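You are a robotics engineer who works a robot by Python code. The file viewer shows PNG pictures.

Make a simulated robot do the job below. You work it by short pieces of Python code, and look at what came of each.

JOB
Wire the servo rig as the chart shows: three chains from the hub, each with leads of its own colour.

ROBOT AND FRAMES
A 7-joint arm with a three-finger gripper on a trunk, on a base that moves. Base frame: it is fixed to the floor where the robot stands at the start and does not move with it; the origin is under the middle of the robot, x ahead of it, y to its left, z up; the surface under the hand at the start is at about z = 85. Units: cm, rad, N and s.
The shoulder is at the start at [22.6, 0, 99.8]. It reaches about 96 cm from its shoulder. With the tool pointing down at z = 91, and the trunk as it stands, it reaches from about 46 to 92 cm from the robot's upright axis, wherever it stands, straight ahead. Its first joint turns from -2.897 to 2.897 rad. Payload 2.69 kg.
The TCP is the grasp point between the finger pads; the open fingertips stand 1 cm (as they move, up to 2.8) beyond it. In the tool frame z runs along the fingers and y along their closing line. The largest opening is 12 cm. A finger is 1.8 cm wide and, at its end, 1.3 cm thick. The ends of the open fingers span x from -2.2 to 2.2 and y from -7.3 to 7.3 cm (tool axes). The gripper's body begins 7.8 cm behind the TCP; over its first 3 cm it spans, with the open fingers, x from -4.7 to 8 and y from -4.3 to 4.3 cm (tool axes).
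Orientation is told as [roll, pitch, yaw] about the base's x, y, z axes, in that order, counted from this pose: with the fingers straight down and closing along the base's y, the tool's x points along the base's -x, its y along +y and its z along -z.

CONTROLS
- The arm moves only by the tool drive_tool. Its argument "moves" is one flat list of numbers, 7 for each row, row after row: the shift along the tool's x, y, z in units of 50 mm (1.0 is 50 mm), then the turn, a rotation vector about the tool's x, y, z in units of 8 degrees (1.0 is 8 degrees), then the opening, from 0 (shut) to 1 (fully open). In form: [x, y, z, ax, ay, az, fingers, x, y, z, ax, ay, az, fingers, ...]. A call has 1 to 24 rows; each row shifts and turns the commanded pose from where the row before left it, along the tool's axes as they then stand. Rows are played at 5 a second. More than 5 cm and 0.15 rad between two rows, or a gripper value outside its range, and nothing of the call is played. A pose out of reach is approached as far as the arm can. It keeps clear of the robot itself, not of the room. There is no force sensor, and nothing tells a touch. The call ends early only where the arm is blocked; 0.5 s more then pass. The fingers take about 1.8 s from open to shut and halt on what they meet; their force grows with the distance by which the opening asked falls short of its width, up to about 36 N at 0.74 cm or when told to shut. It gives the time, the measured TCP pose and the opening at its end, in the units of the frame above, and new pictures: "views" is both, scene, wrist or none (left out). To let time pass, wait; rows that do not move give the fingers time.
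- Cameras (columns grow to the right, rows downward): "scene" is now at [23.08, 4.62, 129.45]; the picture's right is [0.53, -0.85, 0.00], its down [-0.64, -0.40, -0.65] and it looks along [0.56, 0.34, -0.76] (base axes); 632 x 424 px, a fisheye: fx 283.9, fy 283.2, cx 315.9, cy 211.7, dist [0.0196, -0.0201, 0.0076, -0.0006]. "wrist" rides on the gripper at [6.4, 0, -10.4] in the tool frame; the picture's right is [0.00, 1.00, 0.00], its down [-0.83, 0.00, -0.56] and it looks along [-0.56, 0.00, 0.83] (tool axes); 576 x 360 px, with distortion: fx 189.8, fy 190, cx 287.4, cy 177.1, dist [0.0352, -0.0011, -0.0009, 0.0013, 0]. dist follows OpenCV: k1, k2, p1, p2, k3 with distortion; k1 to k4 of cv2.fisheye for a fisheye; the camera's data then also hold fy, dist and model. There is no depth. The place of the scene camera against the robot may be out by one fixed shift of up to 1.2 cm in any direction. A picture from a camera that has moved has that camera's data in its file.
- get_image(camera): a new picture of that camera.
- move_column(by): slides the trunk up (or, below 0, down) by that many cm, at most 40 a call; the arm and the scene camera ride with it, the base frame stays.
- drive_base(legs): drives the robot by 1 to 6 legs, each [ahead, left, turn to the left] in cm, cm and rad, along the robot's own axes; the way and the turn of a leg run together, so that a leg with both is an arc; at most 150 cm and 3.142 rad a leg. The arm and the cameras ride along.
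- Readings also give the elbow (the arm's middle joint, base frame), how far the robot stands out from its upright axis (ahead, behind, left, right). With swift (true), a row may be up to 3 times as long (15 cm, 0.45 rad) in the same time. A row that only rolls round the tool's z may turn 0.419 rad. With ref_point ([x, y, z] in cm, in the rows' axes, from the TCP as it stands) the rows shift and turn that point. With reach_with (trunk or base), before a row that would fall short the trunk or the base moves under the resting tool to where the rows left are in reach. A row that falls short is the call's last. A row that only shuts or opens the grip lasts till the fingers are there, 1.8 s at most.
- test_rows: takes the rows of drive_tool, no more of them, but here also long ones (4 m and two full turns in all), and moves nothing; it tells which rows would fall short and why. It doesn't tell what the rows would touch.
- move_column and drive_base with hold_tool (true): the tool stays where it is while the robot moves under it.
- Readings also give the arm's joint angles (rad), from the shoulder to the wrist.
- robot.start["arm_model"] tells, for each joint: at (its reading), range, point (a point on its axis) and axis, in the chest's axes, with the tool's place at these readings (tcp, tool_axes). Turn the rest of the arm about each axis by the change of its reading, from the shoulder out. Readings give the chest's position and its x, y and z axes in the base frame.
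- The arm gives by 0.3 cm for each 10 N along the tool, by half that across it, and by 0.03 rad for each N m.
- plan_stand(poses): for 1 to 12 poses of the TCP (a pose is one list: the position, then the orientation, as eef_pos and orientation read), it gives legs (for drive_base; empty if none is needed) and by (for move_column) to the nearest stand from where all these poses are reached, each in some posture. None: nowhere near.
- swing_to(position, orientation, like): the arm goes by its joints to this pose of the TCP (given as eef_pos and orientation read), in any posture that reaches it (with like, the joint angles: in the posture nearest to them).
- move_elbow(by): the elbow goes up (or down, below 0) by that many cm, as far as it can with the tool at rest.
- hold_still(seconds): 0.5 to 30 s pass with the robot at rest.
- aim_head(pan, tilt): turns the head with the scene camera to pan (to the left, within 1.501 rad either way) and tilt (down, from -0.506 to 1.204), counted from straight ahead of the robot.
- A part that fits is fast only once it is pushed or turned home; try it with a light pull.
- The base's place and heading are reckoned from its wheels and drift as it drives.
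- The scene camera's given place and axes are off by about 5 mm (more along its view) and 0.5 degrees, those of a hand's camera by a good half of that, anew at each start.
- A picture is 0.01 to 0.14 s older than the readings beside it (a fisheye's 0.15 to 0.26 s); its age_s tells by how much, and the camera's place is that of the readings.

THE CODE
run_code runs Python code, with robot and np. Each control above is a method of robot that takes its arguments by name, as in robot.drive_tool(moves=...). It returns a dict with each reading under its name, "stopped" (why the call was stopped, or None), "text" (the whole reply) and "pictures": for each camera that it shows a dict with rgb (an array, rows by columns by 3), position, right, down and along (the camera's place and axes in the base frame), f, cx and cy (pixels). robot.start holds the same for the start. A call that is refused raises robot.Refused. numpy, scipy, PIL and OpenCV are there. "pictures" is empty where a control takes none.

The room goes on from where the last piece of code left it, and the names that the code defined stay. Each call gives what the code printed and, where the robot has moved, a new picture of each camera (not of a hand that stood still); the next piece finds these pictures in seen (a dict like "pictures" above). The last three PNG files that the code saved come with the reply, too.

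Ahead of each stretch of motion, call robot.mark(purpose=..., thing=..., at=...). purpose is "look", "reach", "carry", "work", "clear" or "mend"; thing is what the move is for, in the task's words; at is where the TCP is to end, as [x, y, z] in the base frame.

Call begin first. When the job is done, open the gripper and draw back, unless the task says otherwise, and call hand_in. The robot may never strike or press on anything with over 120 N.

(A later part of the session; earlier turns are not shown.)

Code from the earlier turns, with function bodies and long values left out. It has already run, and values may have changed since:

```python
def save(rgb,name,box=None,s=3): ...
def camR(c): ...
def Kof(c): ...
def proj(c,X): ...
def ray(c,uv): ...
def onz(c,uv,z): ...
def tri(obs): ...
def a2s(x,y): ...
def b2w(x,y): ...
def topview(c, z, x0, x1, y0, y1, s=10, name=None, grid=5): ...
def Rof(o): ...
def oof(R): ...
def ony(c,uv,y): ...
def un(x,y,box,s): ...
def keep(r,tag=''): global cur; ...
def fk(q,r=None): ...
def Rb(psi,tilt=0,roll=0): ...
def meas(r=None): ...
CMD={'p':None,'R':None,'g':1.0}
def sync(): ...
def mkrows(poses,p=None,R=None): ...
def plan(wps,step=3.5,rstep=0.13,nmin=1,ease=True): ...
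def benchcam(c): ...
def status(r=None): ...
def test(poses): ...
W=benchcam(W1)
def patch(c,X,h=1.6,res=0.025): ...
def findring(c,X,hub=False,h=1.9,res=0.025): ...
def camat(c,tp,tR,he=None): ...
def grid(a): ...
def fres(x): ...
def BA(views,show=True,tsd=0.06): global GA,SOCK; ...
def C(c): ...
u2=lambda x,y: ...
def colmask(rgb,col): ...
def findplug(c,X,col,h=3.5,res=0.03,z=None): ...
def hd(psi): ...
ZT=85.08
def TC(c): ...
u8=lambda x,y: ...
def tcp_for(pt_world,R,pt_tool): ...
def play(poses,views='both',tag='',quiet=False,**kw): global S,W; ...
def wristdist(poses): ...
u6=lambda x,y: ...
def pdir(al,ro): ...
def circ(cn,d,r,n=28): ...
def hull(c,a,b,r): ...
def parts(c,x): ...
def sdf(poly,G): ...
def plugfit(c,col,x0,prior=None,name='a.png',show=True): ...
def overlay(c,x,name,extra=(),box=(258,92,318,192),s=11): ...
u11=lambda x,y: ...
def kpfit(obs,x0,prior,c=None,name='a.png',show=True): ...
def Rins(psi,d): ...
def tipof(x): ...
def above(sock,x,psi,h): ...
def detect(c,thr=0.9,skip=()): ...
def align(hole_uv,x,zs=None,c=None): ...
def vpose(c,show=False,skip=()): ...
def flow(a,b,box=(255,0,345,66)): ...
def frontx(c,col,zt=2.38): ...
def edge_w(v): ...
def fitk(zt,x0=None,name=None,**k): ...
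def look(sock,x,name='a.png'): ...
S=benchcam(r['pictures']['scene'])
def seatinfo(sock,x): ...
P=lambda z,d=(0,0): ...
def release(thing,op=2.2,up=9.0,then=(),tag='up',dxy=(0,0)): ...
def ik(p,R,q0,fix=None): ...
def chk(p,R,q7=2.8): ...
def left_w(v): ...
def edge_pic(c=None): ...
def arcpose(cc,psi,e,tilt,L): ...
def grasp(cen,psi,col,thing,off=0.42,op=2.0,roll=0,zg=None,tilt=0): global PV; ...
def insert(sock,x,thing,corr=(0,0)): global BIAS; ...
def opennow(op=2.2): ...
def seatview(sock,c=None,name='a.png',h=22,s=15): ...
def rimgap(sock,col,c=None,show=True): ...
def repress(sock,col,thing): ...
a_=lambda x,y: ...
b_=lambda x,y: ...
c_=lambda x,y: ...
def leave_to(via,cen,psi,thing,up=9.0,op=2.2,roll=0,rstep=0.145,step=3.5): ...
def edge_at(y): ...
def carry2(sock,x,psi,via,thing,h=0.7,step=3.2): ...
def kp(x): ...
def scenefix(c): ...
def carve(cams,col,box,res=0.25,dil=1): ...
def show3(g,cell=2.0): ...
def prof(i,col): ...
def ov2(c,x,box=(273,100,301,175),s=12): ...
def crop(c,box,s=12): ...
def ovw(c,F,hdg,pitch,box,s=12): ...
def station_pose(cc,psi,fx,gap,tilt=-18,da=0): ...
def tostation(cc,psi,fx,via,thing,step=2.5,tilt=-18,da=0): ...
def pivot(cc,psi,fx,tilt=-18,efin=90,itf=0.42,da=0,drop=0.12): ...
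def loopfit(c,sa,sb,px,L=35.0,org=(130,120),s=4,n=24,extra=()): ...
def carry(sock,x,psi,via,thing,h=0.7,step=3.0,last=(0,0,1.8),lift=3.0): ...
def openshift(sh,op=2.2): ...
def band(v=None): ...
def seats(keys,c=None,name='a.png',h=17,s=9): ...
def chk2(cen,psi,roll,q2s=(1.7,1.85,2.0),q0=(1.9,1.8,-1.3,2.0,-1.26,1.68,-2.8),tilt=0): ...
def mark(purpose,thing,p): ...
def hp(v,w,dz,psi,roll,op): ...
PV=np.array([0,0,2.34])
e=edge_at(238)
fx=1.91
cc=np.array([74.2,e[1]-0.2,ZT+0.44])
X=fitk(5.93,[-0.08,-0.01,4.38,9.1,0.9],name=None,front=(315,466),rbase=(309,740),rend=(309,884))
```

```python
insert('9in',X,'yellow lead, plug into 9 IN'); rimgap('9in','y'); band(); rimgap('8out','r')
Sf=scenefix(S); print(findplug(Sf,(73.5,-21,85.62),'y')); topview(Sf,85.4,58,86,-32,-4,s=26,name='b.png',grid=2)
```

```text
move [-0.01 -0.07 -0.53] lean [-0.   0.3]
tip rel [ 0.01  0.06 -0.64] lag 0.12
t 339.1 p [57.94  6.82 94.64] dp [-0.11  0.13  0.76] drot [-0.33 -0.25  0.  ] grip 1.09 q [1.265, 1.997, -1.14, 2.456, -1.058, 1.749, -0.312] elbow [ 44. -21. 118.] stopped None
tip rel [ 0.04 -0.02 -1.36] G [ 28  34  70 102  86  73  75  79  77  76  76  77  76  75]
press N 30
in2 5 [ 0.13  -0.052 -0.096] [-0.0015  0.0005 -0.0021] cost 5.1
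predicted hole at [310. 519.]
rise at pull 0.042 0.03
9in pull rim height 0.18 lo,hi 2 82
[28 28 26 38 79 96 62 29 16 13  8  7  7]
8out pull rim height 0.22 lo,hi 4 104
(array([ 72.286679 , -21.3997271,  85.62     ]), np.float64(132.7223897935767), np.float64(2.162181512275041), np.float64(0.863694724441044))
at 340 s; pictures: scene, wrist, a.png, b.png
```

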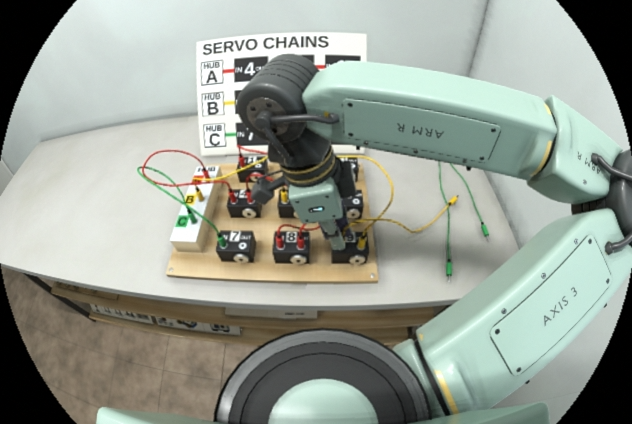

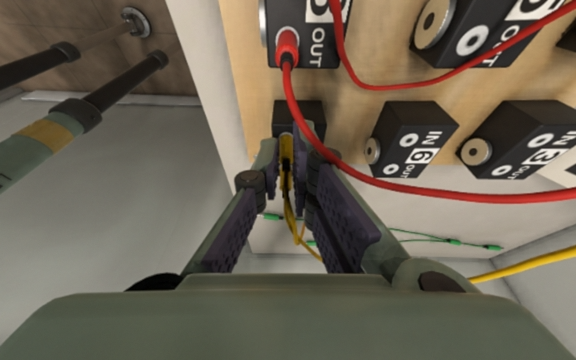

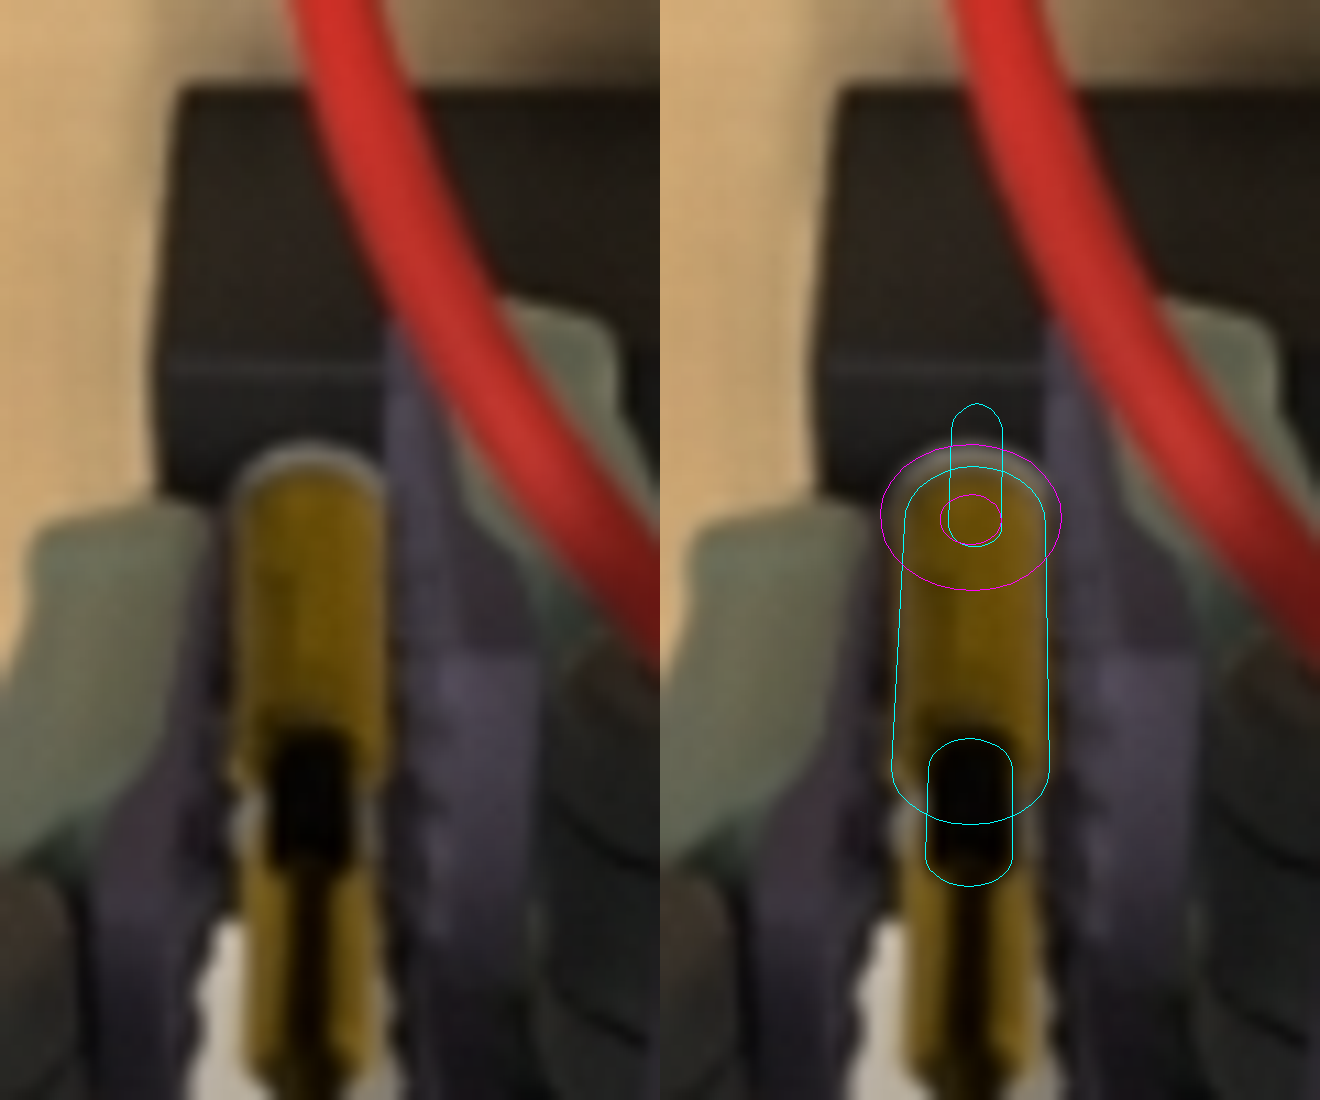

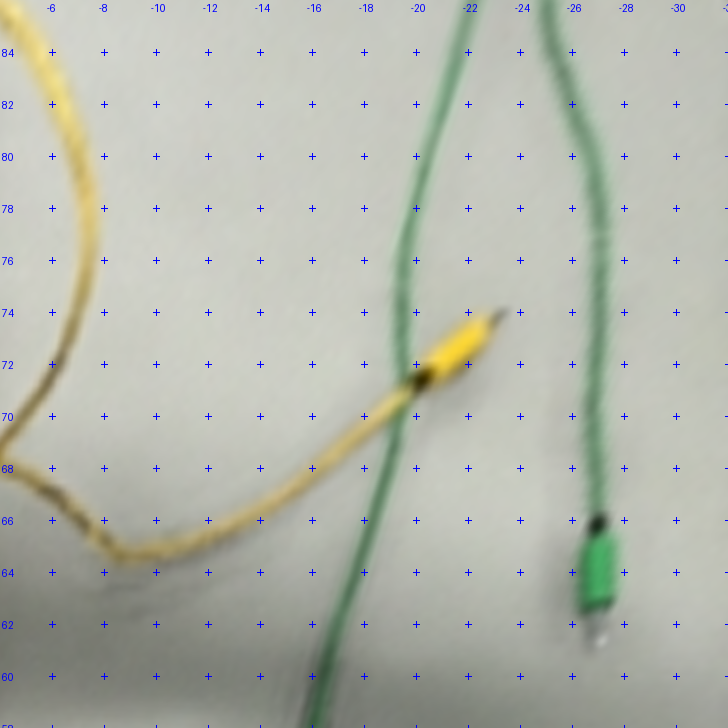

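```python
openshift(np.array([-0.3,0,0.3]))
leave_to([((57.8,5.5,104),84,-8),((63,-6,106),35),((70,-18,101.5),-22)],np.array([72.3,-21.45])+1.2*hd(-50)[:2],-50,'yellow lead, plug for 2 OUT',op=2.0)
print(findplug(C(W),(72.3,-21.45,85.62),'y')); save(S['rgb'],'b.png',(130,100,500,290),3.6); topview(C(W),85.3,66,80,-29,-15,s=50,name='c.png',grid=1)
```

```text
26 (np.float64(31.8), np.float64(54.6))
t 346.7 p [ 72.99 -21.95  91.8 ] dp [ 0.18  0.1  -0.2 ] drot [-0.23  0.23 -0.35] grip 2.15 q [1.517, 1.897, -1.513, 1.669, -1.244, 1.595, 1.033] elbow [ 37. -25. 113.] stopped None
(array([ 72.1406996 , -21.02472812,  85.62      ]), np.float64(126.59828648154354), np.float64(2.7357449896360104), np.float64(0.9743530329693104))
at 347 s; pictures: scene, wrist, a.png, b.png, c.png
```

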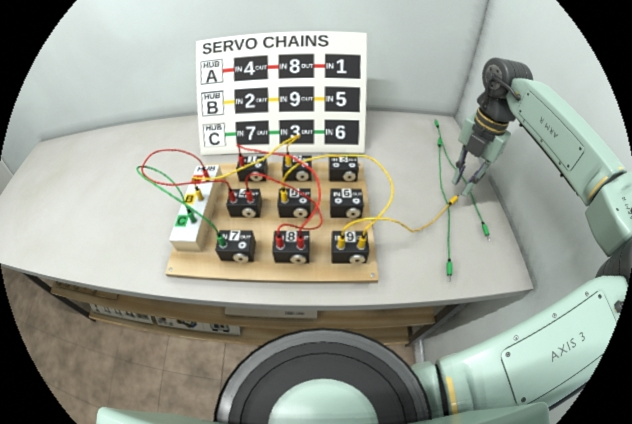

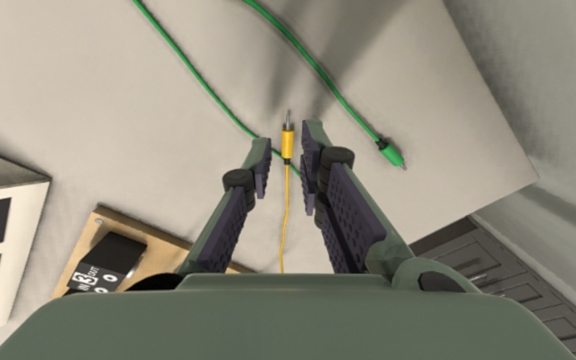

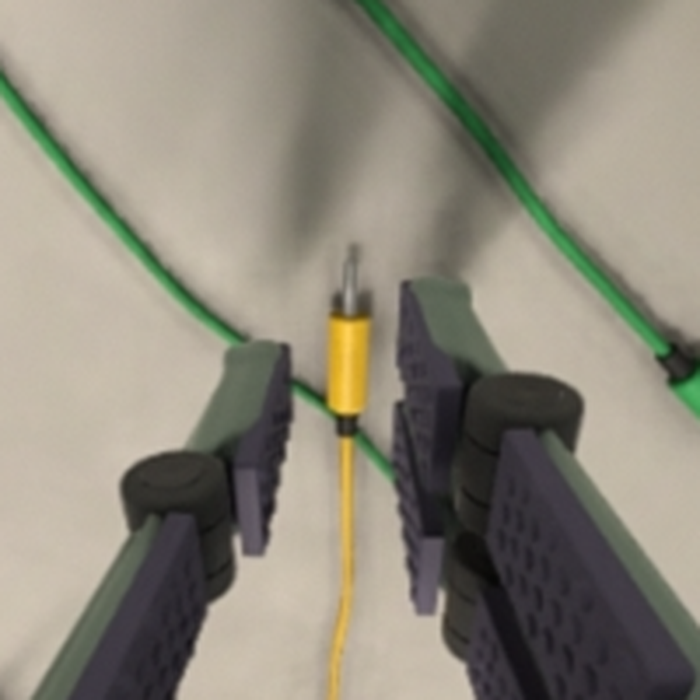

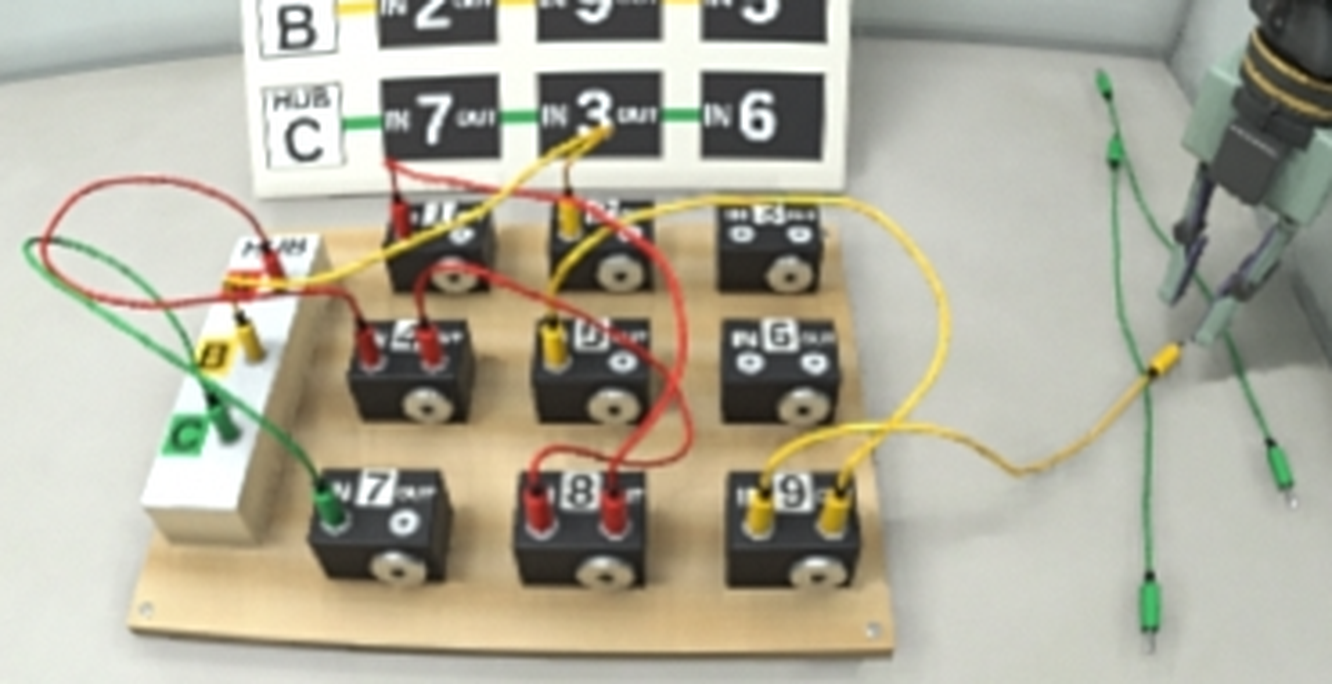

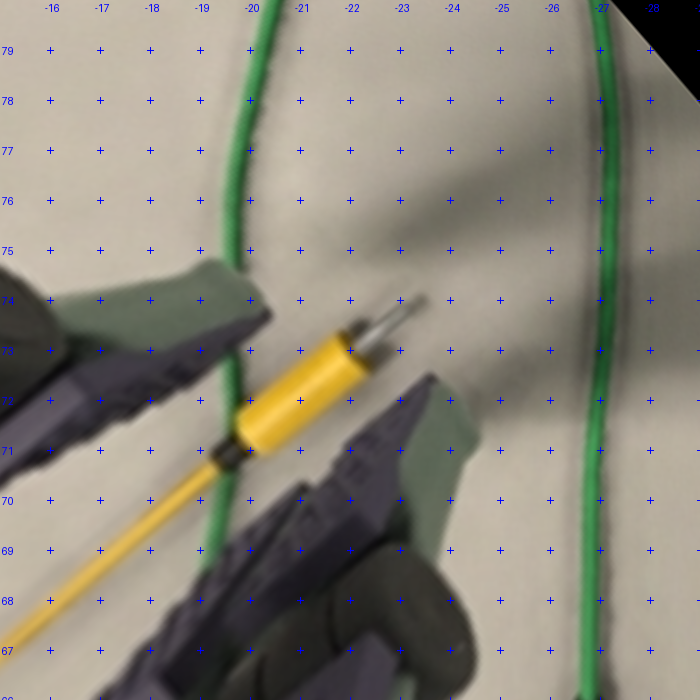

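```python
sync(); R=Rb(-53.4); c0=np.array([72.2,-21.08,85.61]); mark('reach','yellow lead, plug for 2 OUT',tcp_for(c0,R,[0.42,0,2.36])); g=CMD['g']
q=lambda d,dz:(tcp_for(c0+d*hd(-53.4)+[0,0,dz],R,[0.42,0,2.36]),R,g)
play([q(1.6,2.6),q(1.8,1.2),q(1.85,0.3),q(1.8,0.05),q(1.2,0.03),q(0.5,0.03),q(0,0.03)],tag='at',views='wrist')
r_=findplug(C(W),c0,'y'); print(r_, W['tR'].T@(r_[0]-W['tp'])); save(W['rgb'],'a.png',(218,60,378,230),4.5)
```

```text
t 348.4 p [ 72.04 -20.85  88.09] dp [ 0.09 -0.1   0.09] drot [ 0.34 -0.34  0.09] grip 2.15 q [1.546, 1.841, -1.546, 1.758, -1.293, 1.541, 1.145] elbow [ 36. -25. 112.] stopped None
(array([ 72.07743128, -21.06240758,  85.61      ]), np.float64(129.86716198397644), np.float64(2.726787655426461), np.float64(1.0212381961834602)) [0.21115079 0.11356828 2.47814092]
at 348 s; pictures: scene, wrist, a.png
```

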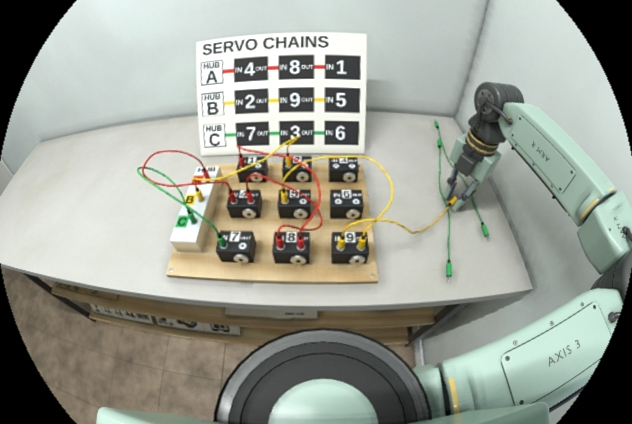

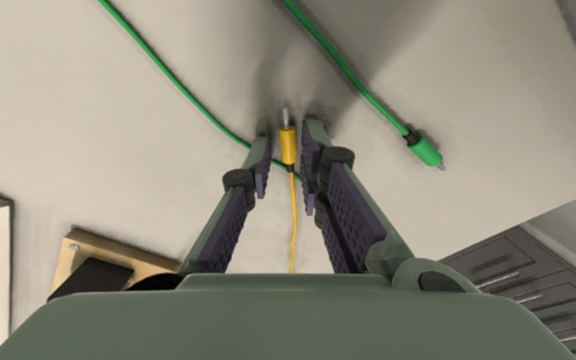

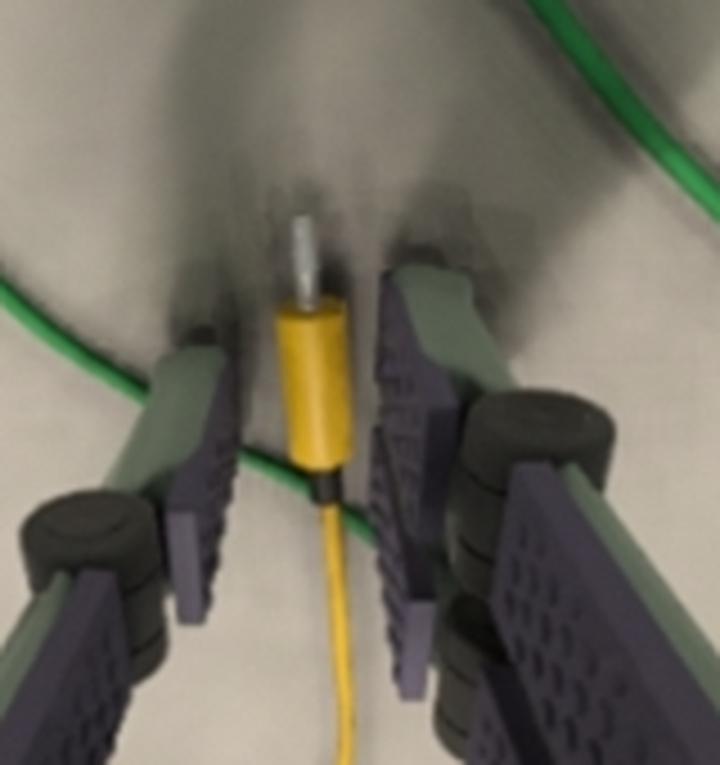

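```python
for u in [(0,280),(80,355),(148,400),(242,457),(308,485),(345,512),(374,540)]:
    print(u,onz(TC(W),np.array(u)/4.5+[218,60]-.5,2.83)[0].round(2))
print('thumb tip',onz(TC(W),np.array((225,348))/4.5+[218,60]-.5,2.8)[0].round(2),onz(TC(W),np.array((165,352))/4.5+[218,60]-.5,2.8)[0].round(2),'finger',onz(TC(W),np.array((385,270))/4.5+[218,60]-.5,2.8)[0].round(2))
```

```text
(0, 280) [ 1.92 -4.73  2.83]
(80, 355) [ 0.73 -3.7   2.83]
(148, 400) [-0.05 -2.69  2.83]
(242, 457) [-1.11 -1.18  2.83]
(308, 485) [-1.67 -0.03  2.83]
(345, 512) [-2.23  0.64  2.83]
(374, 540) [-2.84  1.19  2.83]
thumb tip [ 0.88 -1.36  2.8 ] [ 0.81 -2.33  2.8 ] finger [2.13 1.12 2.8 ]
at 348 s; pictures: none, as the robot has not moved
```

```python
p=CMD['p']+0.08*R[:,1]; P_=lambda d,dz,op:(p+d*hd(-53.4)+[0,0,dz],R,op/12)
play([P_(-0.45,-0.1,1.6),P_(-0.75,-0.14,1.6),P_(-0.3,-0.14,1.6),P_(-0.2,-0.14,1.6),P_(-0.2,-0.14,0.6),P_(-0.2,-0.14,0.6)],tag='grip',views='wrist')
PV=np.array([0,0,np.clip(meas()[0][2]-85.63,2.28,2.5)]); fx=frontx(W,'y',PV[2]); print(fx,PV); overlay(W,[fx-0.05,-0.03,PV[2],90,0],'a.png')
```

```text
t 350.5 p [ 71.92 -20.84  88.08] dp [ 0.15 -0.21  0.22] drot [ 0.4  -0.11  0.09] grip 1.09 q [1.552, 1.843, -1.546, 1.77, -1.295, 1.536, 1.152] elbow [ 36. -25. 112.] stopped None
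2.1255918067491435 [0.   0.   2.45]
at 351 s; pictures: scene, wrist, a.png
```

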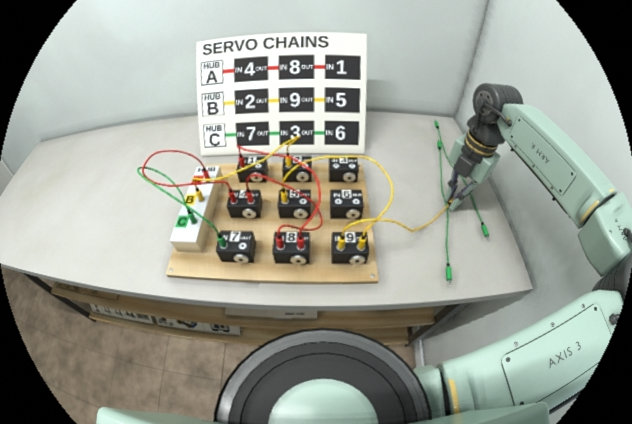

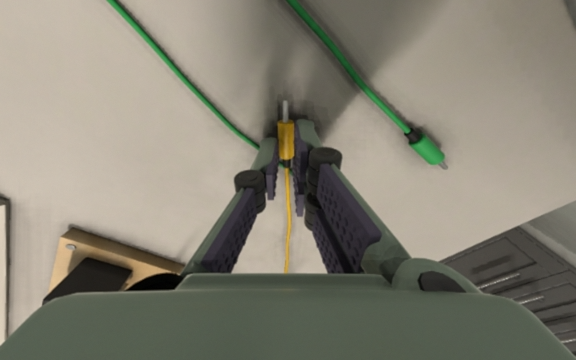

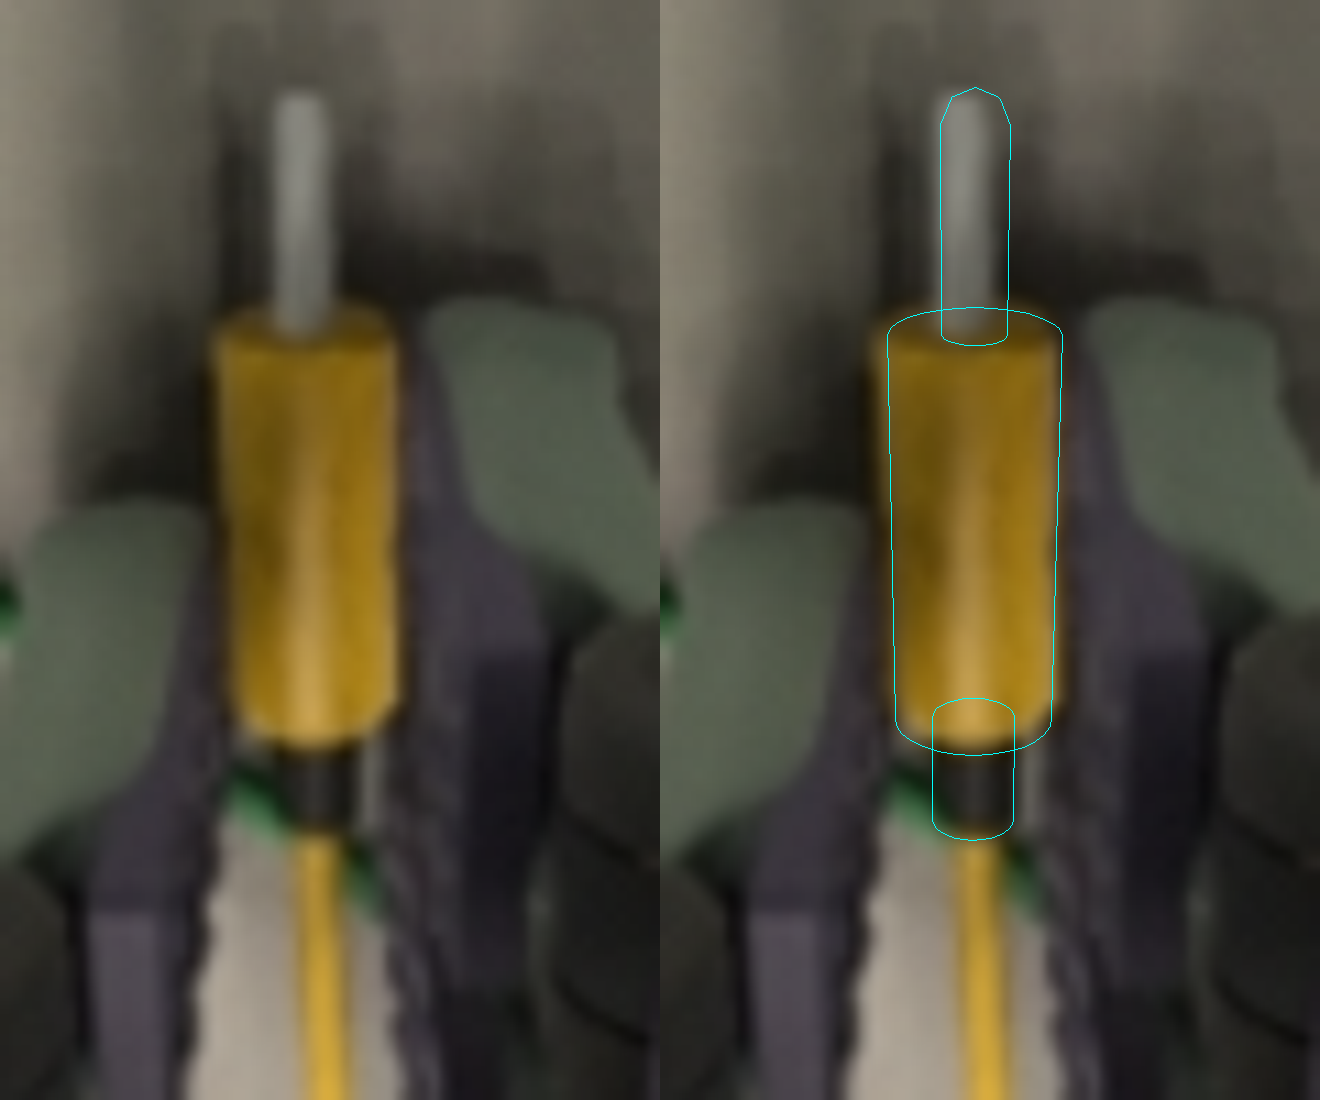

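```python
sync(); p=CMD['p'].copy(); mark('mend','yellow lead, plug for 2 OUT (grip it further forward)',p+0.3*hd(-53.4))
P_=lambda d,dz,op:(p+d*hd(-53.4)+[0,0,dz],R,op/12)
play([P_(0,0.1,1.5),P_(0.4,0.05,1.5),P_(0.42,-0.16,1.5),P_(0.36,-0.2,1.5)],tag='at',views='wrist')
r_=findplug(C(W),c0,'y'); print(r_, W['tR'].T@(r_[0]-W['tp'])); save(W['rgb'],'a.png',(218,60,378,230),4.5)
```

```text
t 351.4 p [ 71.94 -20.98  88.07] dp [-0.19  0.14  0.19] drot [-0.11  0.06  0.03] grip 1.47 q [1.541, 1.845, -1.553, 1.756, -1.299, 1.541, 1.147] elbow [ 36. -25. 112.] stopped None
(array([ 72.35845257, -21.41534195,  85.61      ]), np.float64(129.59658323652678), np.float64(2.653496830241997), np.float64(1.0515505538125758)) [ 0.59064514 -0.080156    2.46043648]
at 351 s; pictures: scene, wrist, a.png
```

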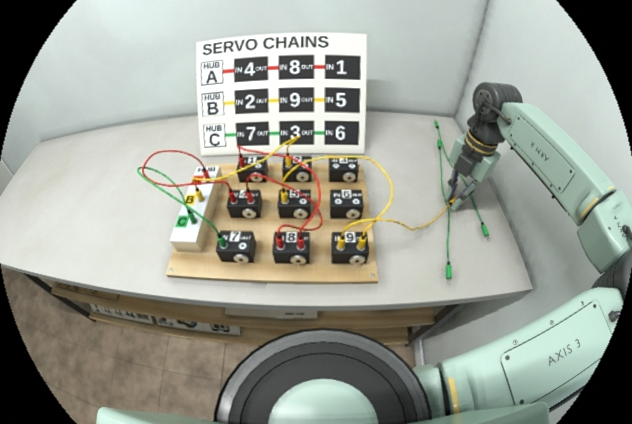

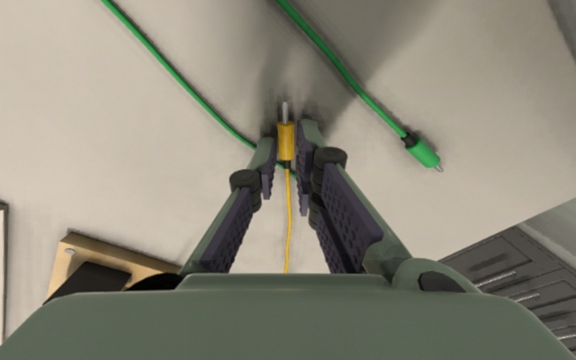

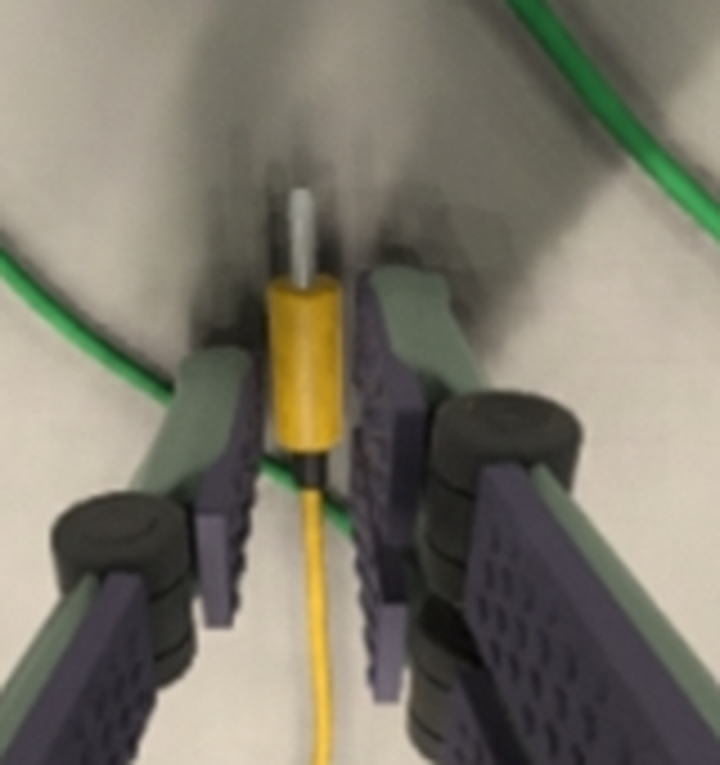

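```python
sync(); p=CMD['p'].copy()
play([P_(0.1,0.35,1.5),P_(0.5,0.35,1.5),P_(0.5,-0.12,1.5),P_(0.26,-0.2,1.5),P_(0.24,-0.2,1.5)],tag='at',views='wrist')
r_=findplug(C(W),c0,'y'); t_=W['tR'].T@(r_[0]-W['tp']); print(r_,t_); save(W['rgb'],'a.png',(218,60,378,230),4.5)
if 0.28<t_[0]<0.5:
    play([(CMD['p'],R,0.6/12)]*2,tag='grip',views='wrist')
    PV=np.array([0,0,np.clip(meas()[0][2]-85.63,2.28,2.5)]); fx=frontx(W,'y',PV[2]); print(fx,PV); overlay(W,[fx-0.05,-0.03,PV[2],90,0],'b.png')
```

```text
t 352.9 p [ 72.28 -21.21  88.  ] dp [ 0.19 -0.04  0.13] drot [-0.06  0.17  0.14] grip 1.47 q [1.539, 1.845, -1.555, 1.749, -1.302, 1.538, 1.143] elbow [ 36. -25. 112.] stopped None
(array([ 72.48791307, -21.45938348,  85.61      ]), np.float64(132.3020548654737), np.float64(2.708216118832747), np.float64(1.0578462442221617)) [ 0.31264796 -0.02296779  2.39092693]
t 354.0 p [ 72.32 -21.19  87.79] dp [ 0.23 -0.02 -0.08] drot [ 0.11 -0.11  0.32] grip 1.09 q [1.536, 1.843, -1.557, 1.744, -1.299, 1.539, 1.145] elbow [ 37. -25. 111.] stopped None
1.8282005914077644 [0.   0.   2.28]
at 354 s; pictures: scene, wrist, a.png, b.png
```

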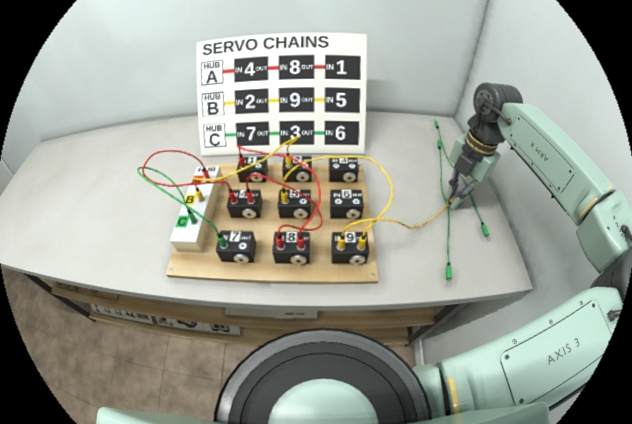

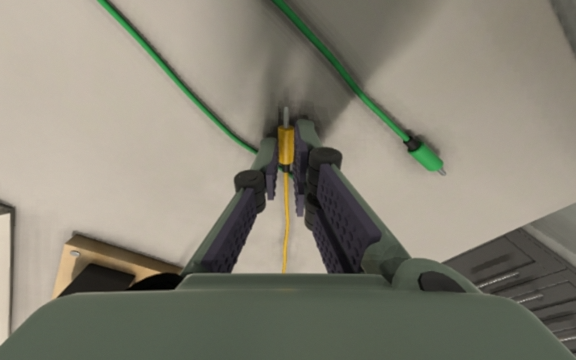

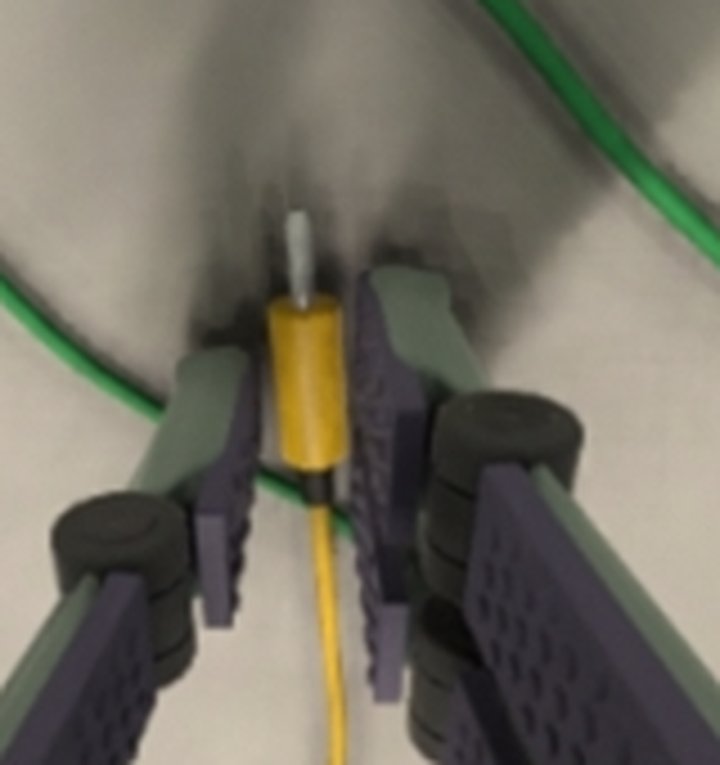

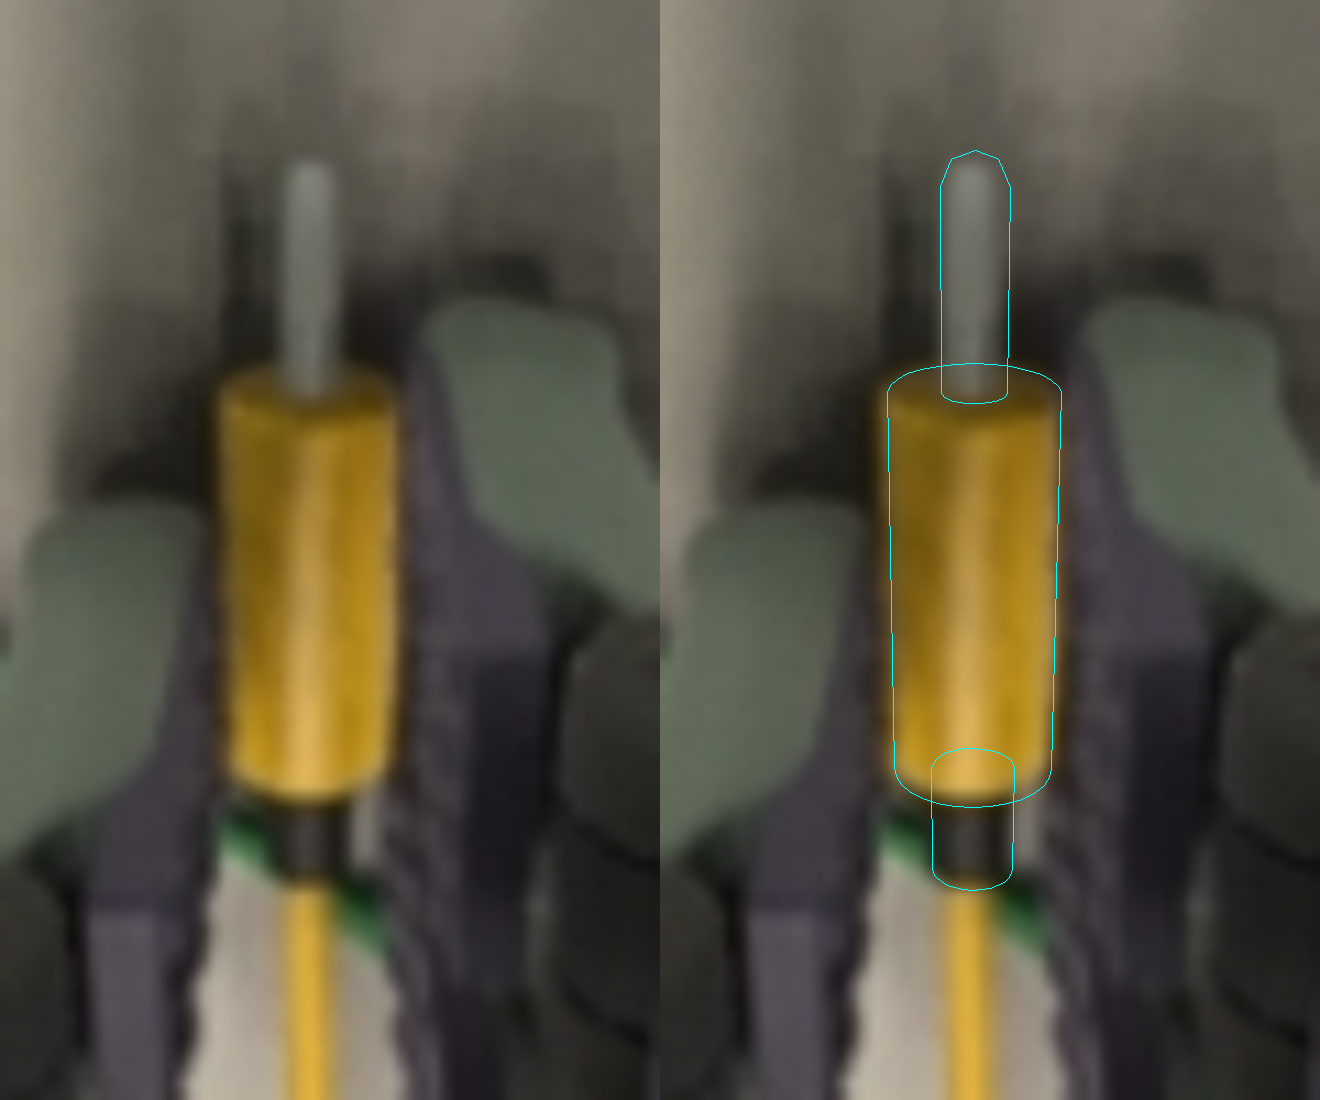

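```python
PV=np.array([0,0,2.27]); cc=np.array([74.2,-1.47,ZT+0.45])
tostation(cc,90,fx,[((72.3,-20.8,90.5),-50,0),((74,-15,92.5),0,0),((75.2,-9.5,91.8),60,-8)],'yellow lead, plug for 2 OUT')
print(frontx(W,'y',PV[2])); save(S['rgb'],'a.png',(230,100,560,290),4)
```

```text
25 (np.float64(44.0), np.float64(52.0))
t 359.8 p [73.96 -4.13 88.49] dp [-0.28  0.1  -0.14] drot [ 0.22  0.01 -0.37] grip 1.09 q [1.194, 1.834, -1.484, 2.035, -1.503, 1.766, -0.745] elbow [ 48. -21. 111.] stopped None
tip centre [73.89 -1.92 85.39] [74.2  -1.47 85.53] edge in picture [73.89 -1.2  86.15]
1.8301708051858974
at 360 s; pictures: scene, wrist, b.png, a.png
```

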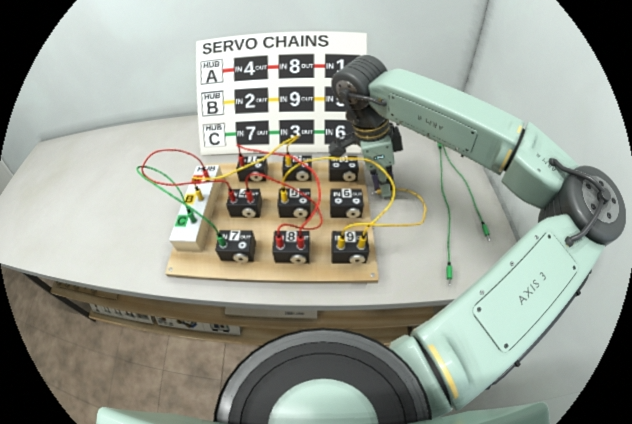

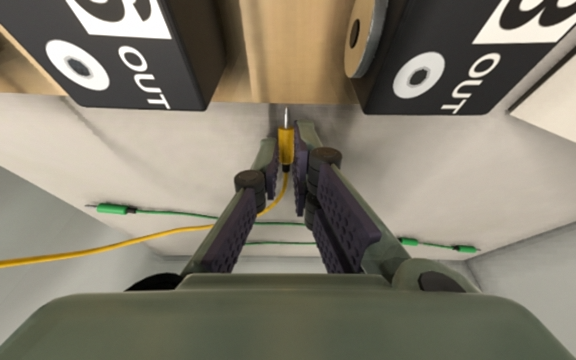

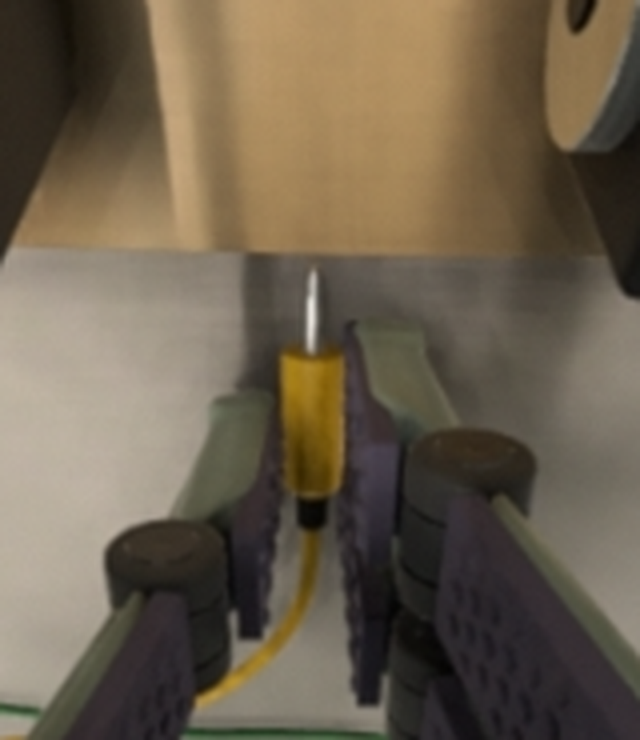

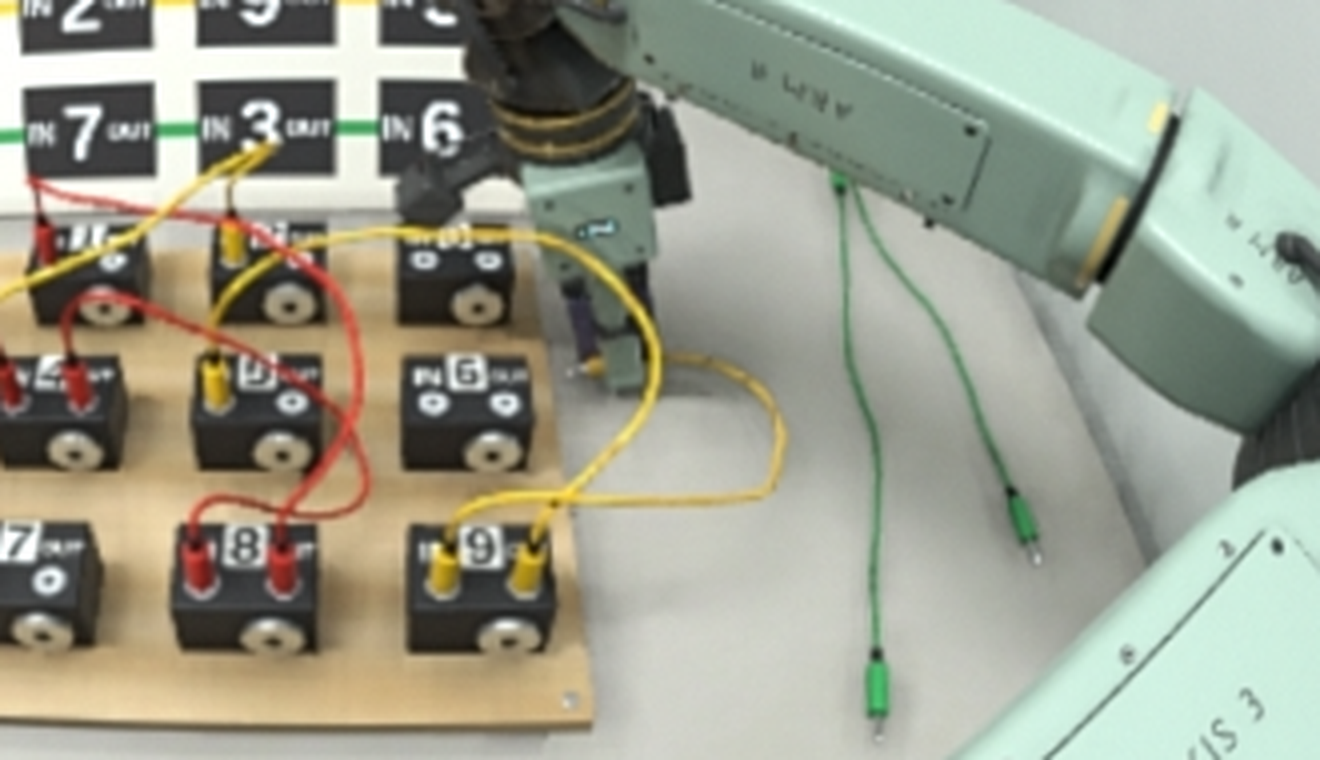

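```python
e=edge_at(252.5); print(e); fx=1.82
cc=np.array([74.1,e[1]-0.2,ZT+0.46]); zt=pivot(cc,90,fx,itf=0.37); overlay(W,[-0.08,-0.01,4.38,9.1,0.9],'a.png'); save(S['rgb'],'b.png',(130,100,500,290),3.6)
```

```text
[73.89994273 -1.17012841 86.15      ]
t 362.3 p [74.12 -1.56 90.42] dp [ 0.02 -0.19 -0.14] drot [-0.23 -0.29  0.35] grip 1.1 q [1.257, 1.737, -1.351, 1.977, -1.335, 1.705, -0.812] elbow [ 46. -23. 108.] stopped None
tip z in tool 5.31 tip x 0.19
at 362 s; pictures: scene, wrist, a.png, b.png
```

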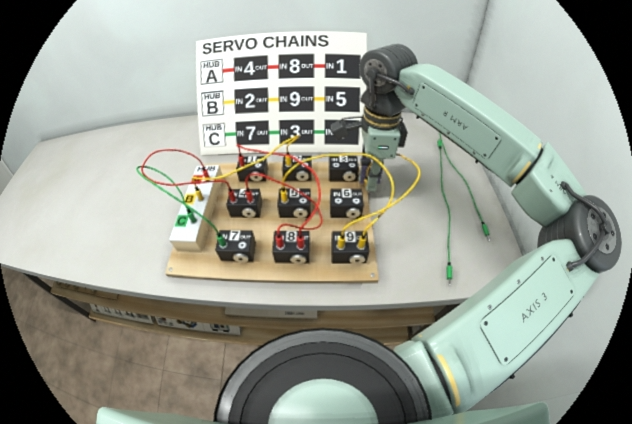

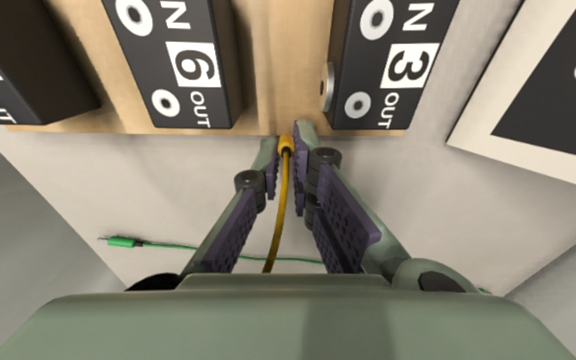

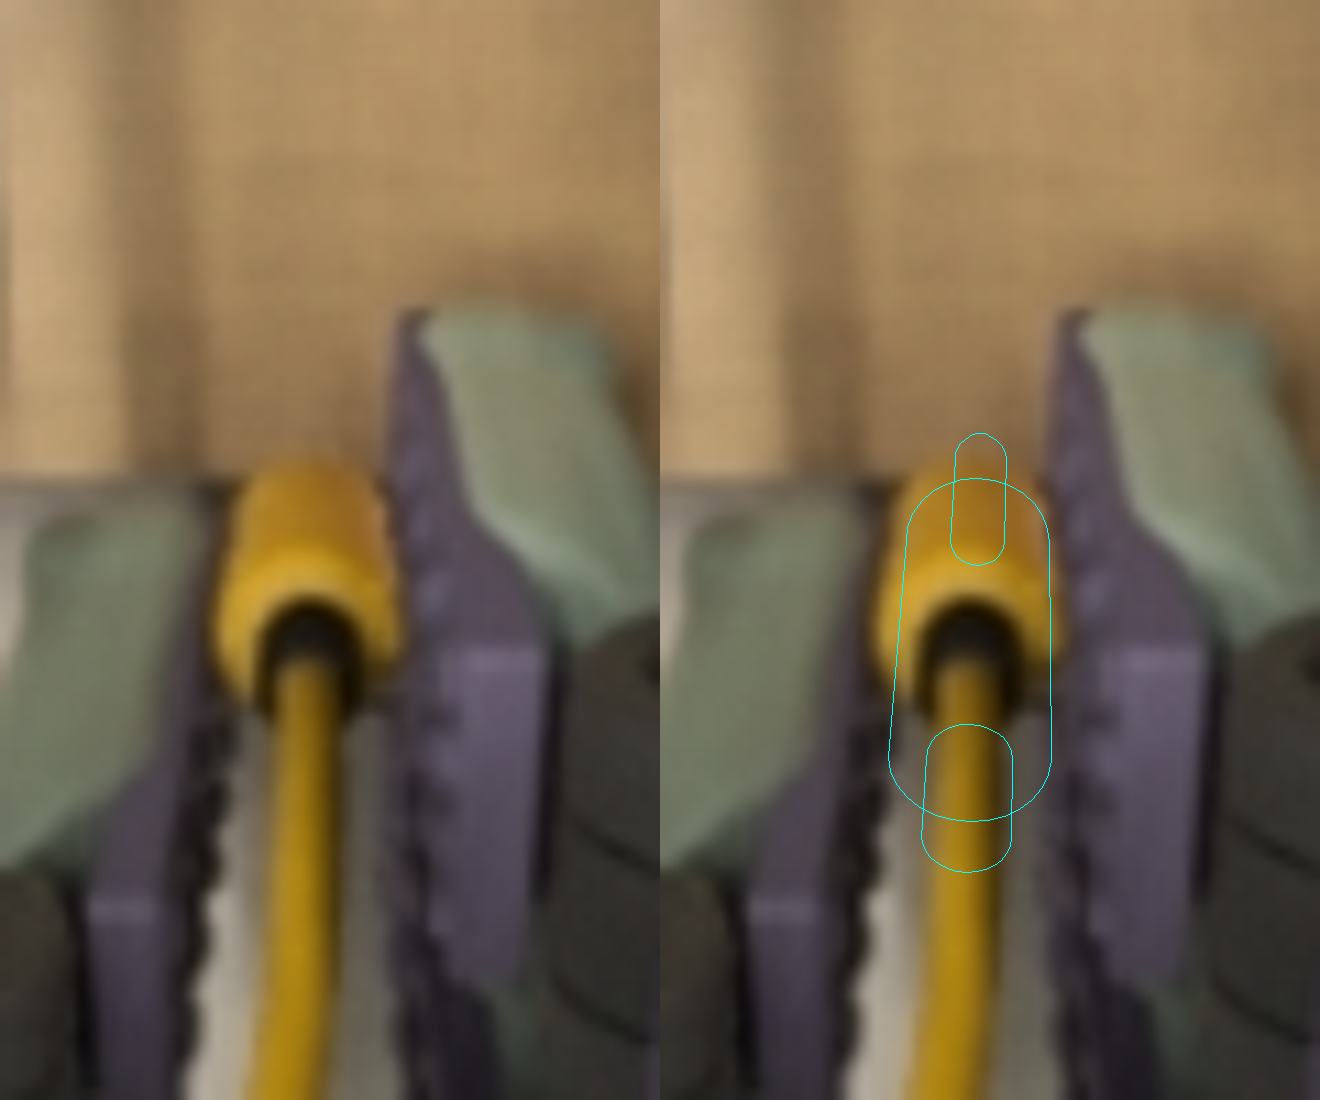

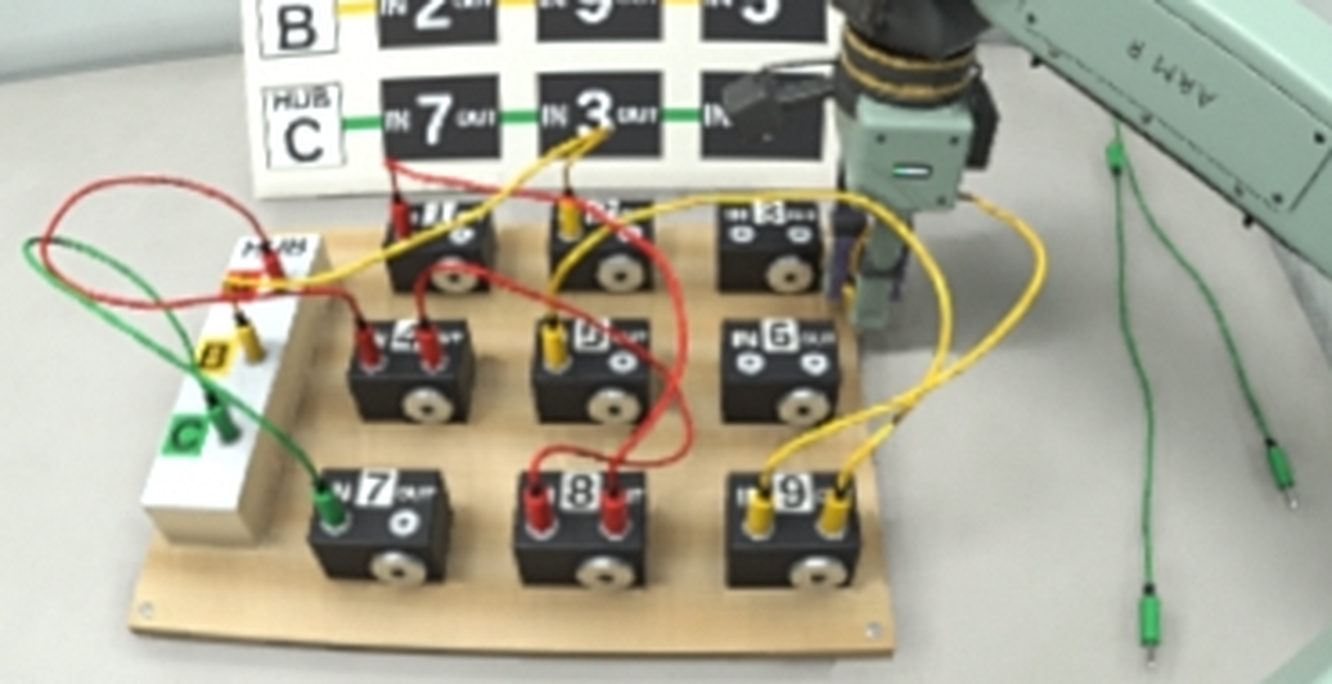

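```python
X=fitk(4.68,[0,0,3.4,-8,0],name='c.png',front=(309,455),rbase=(308,595),rend=(308,725))
carry('2out',X,90,[((75,-2.5,102.5),90),((77,2.5,104.5),90),((78.6,6.3,98.5),None)],'yellow lead, plug for 2 OUT',last=(0.1,-1.8,0.6)); save(S['rgb'],'b.png',(130,100,500,290),3.6)
```

```text
front [ 0.42 -0.07  3.32] alpha,rho [-9.9 -0.3] sd [0.04 0.03 0.08 0.59 0.55] tip [ 0.18 -0.07  4.7 ] rear [ 0.87 -0.05  0.76] res [-0.   0.3  0.1 -1.3 -0.1  1.   0.2]
(np.float64(45.5), np.float64(53.0)) 13
t 365.4 p [78.   11.12 95.57] dp [-0.07  0.1   0.19] drot [ 0.48  0.42 -0.3 ] grip 1.1 q [1.011, 1.829, -1.328, 1.833, -1.14, 1.592, -0.686] elbow [ 53. -18. 112.] stopped None
pre2out 4 [ 0.154 -0.06  -0.098] [-0.0007 -0.0022 -0.0016] cost 4.6
predicted hole at [303. 480.]
at 365 s; pictures: scene, wrist, c.png, a.png, b.png
```

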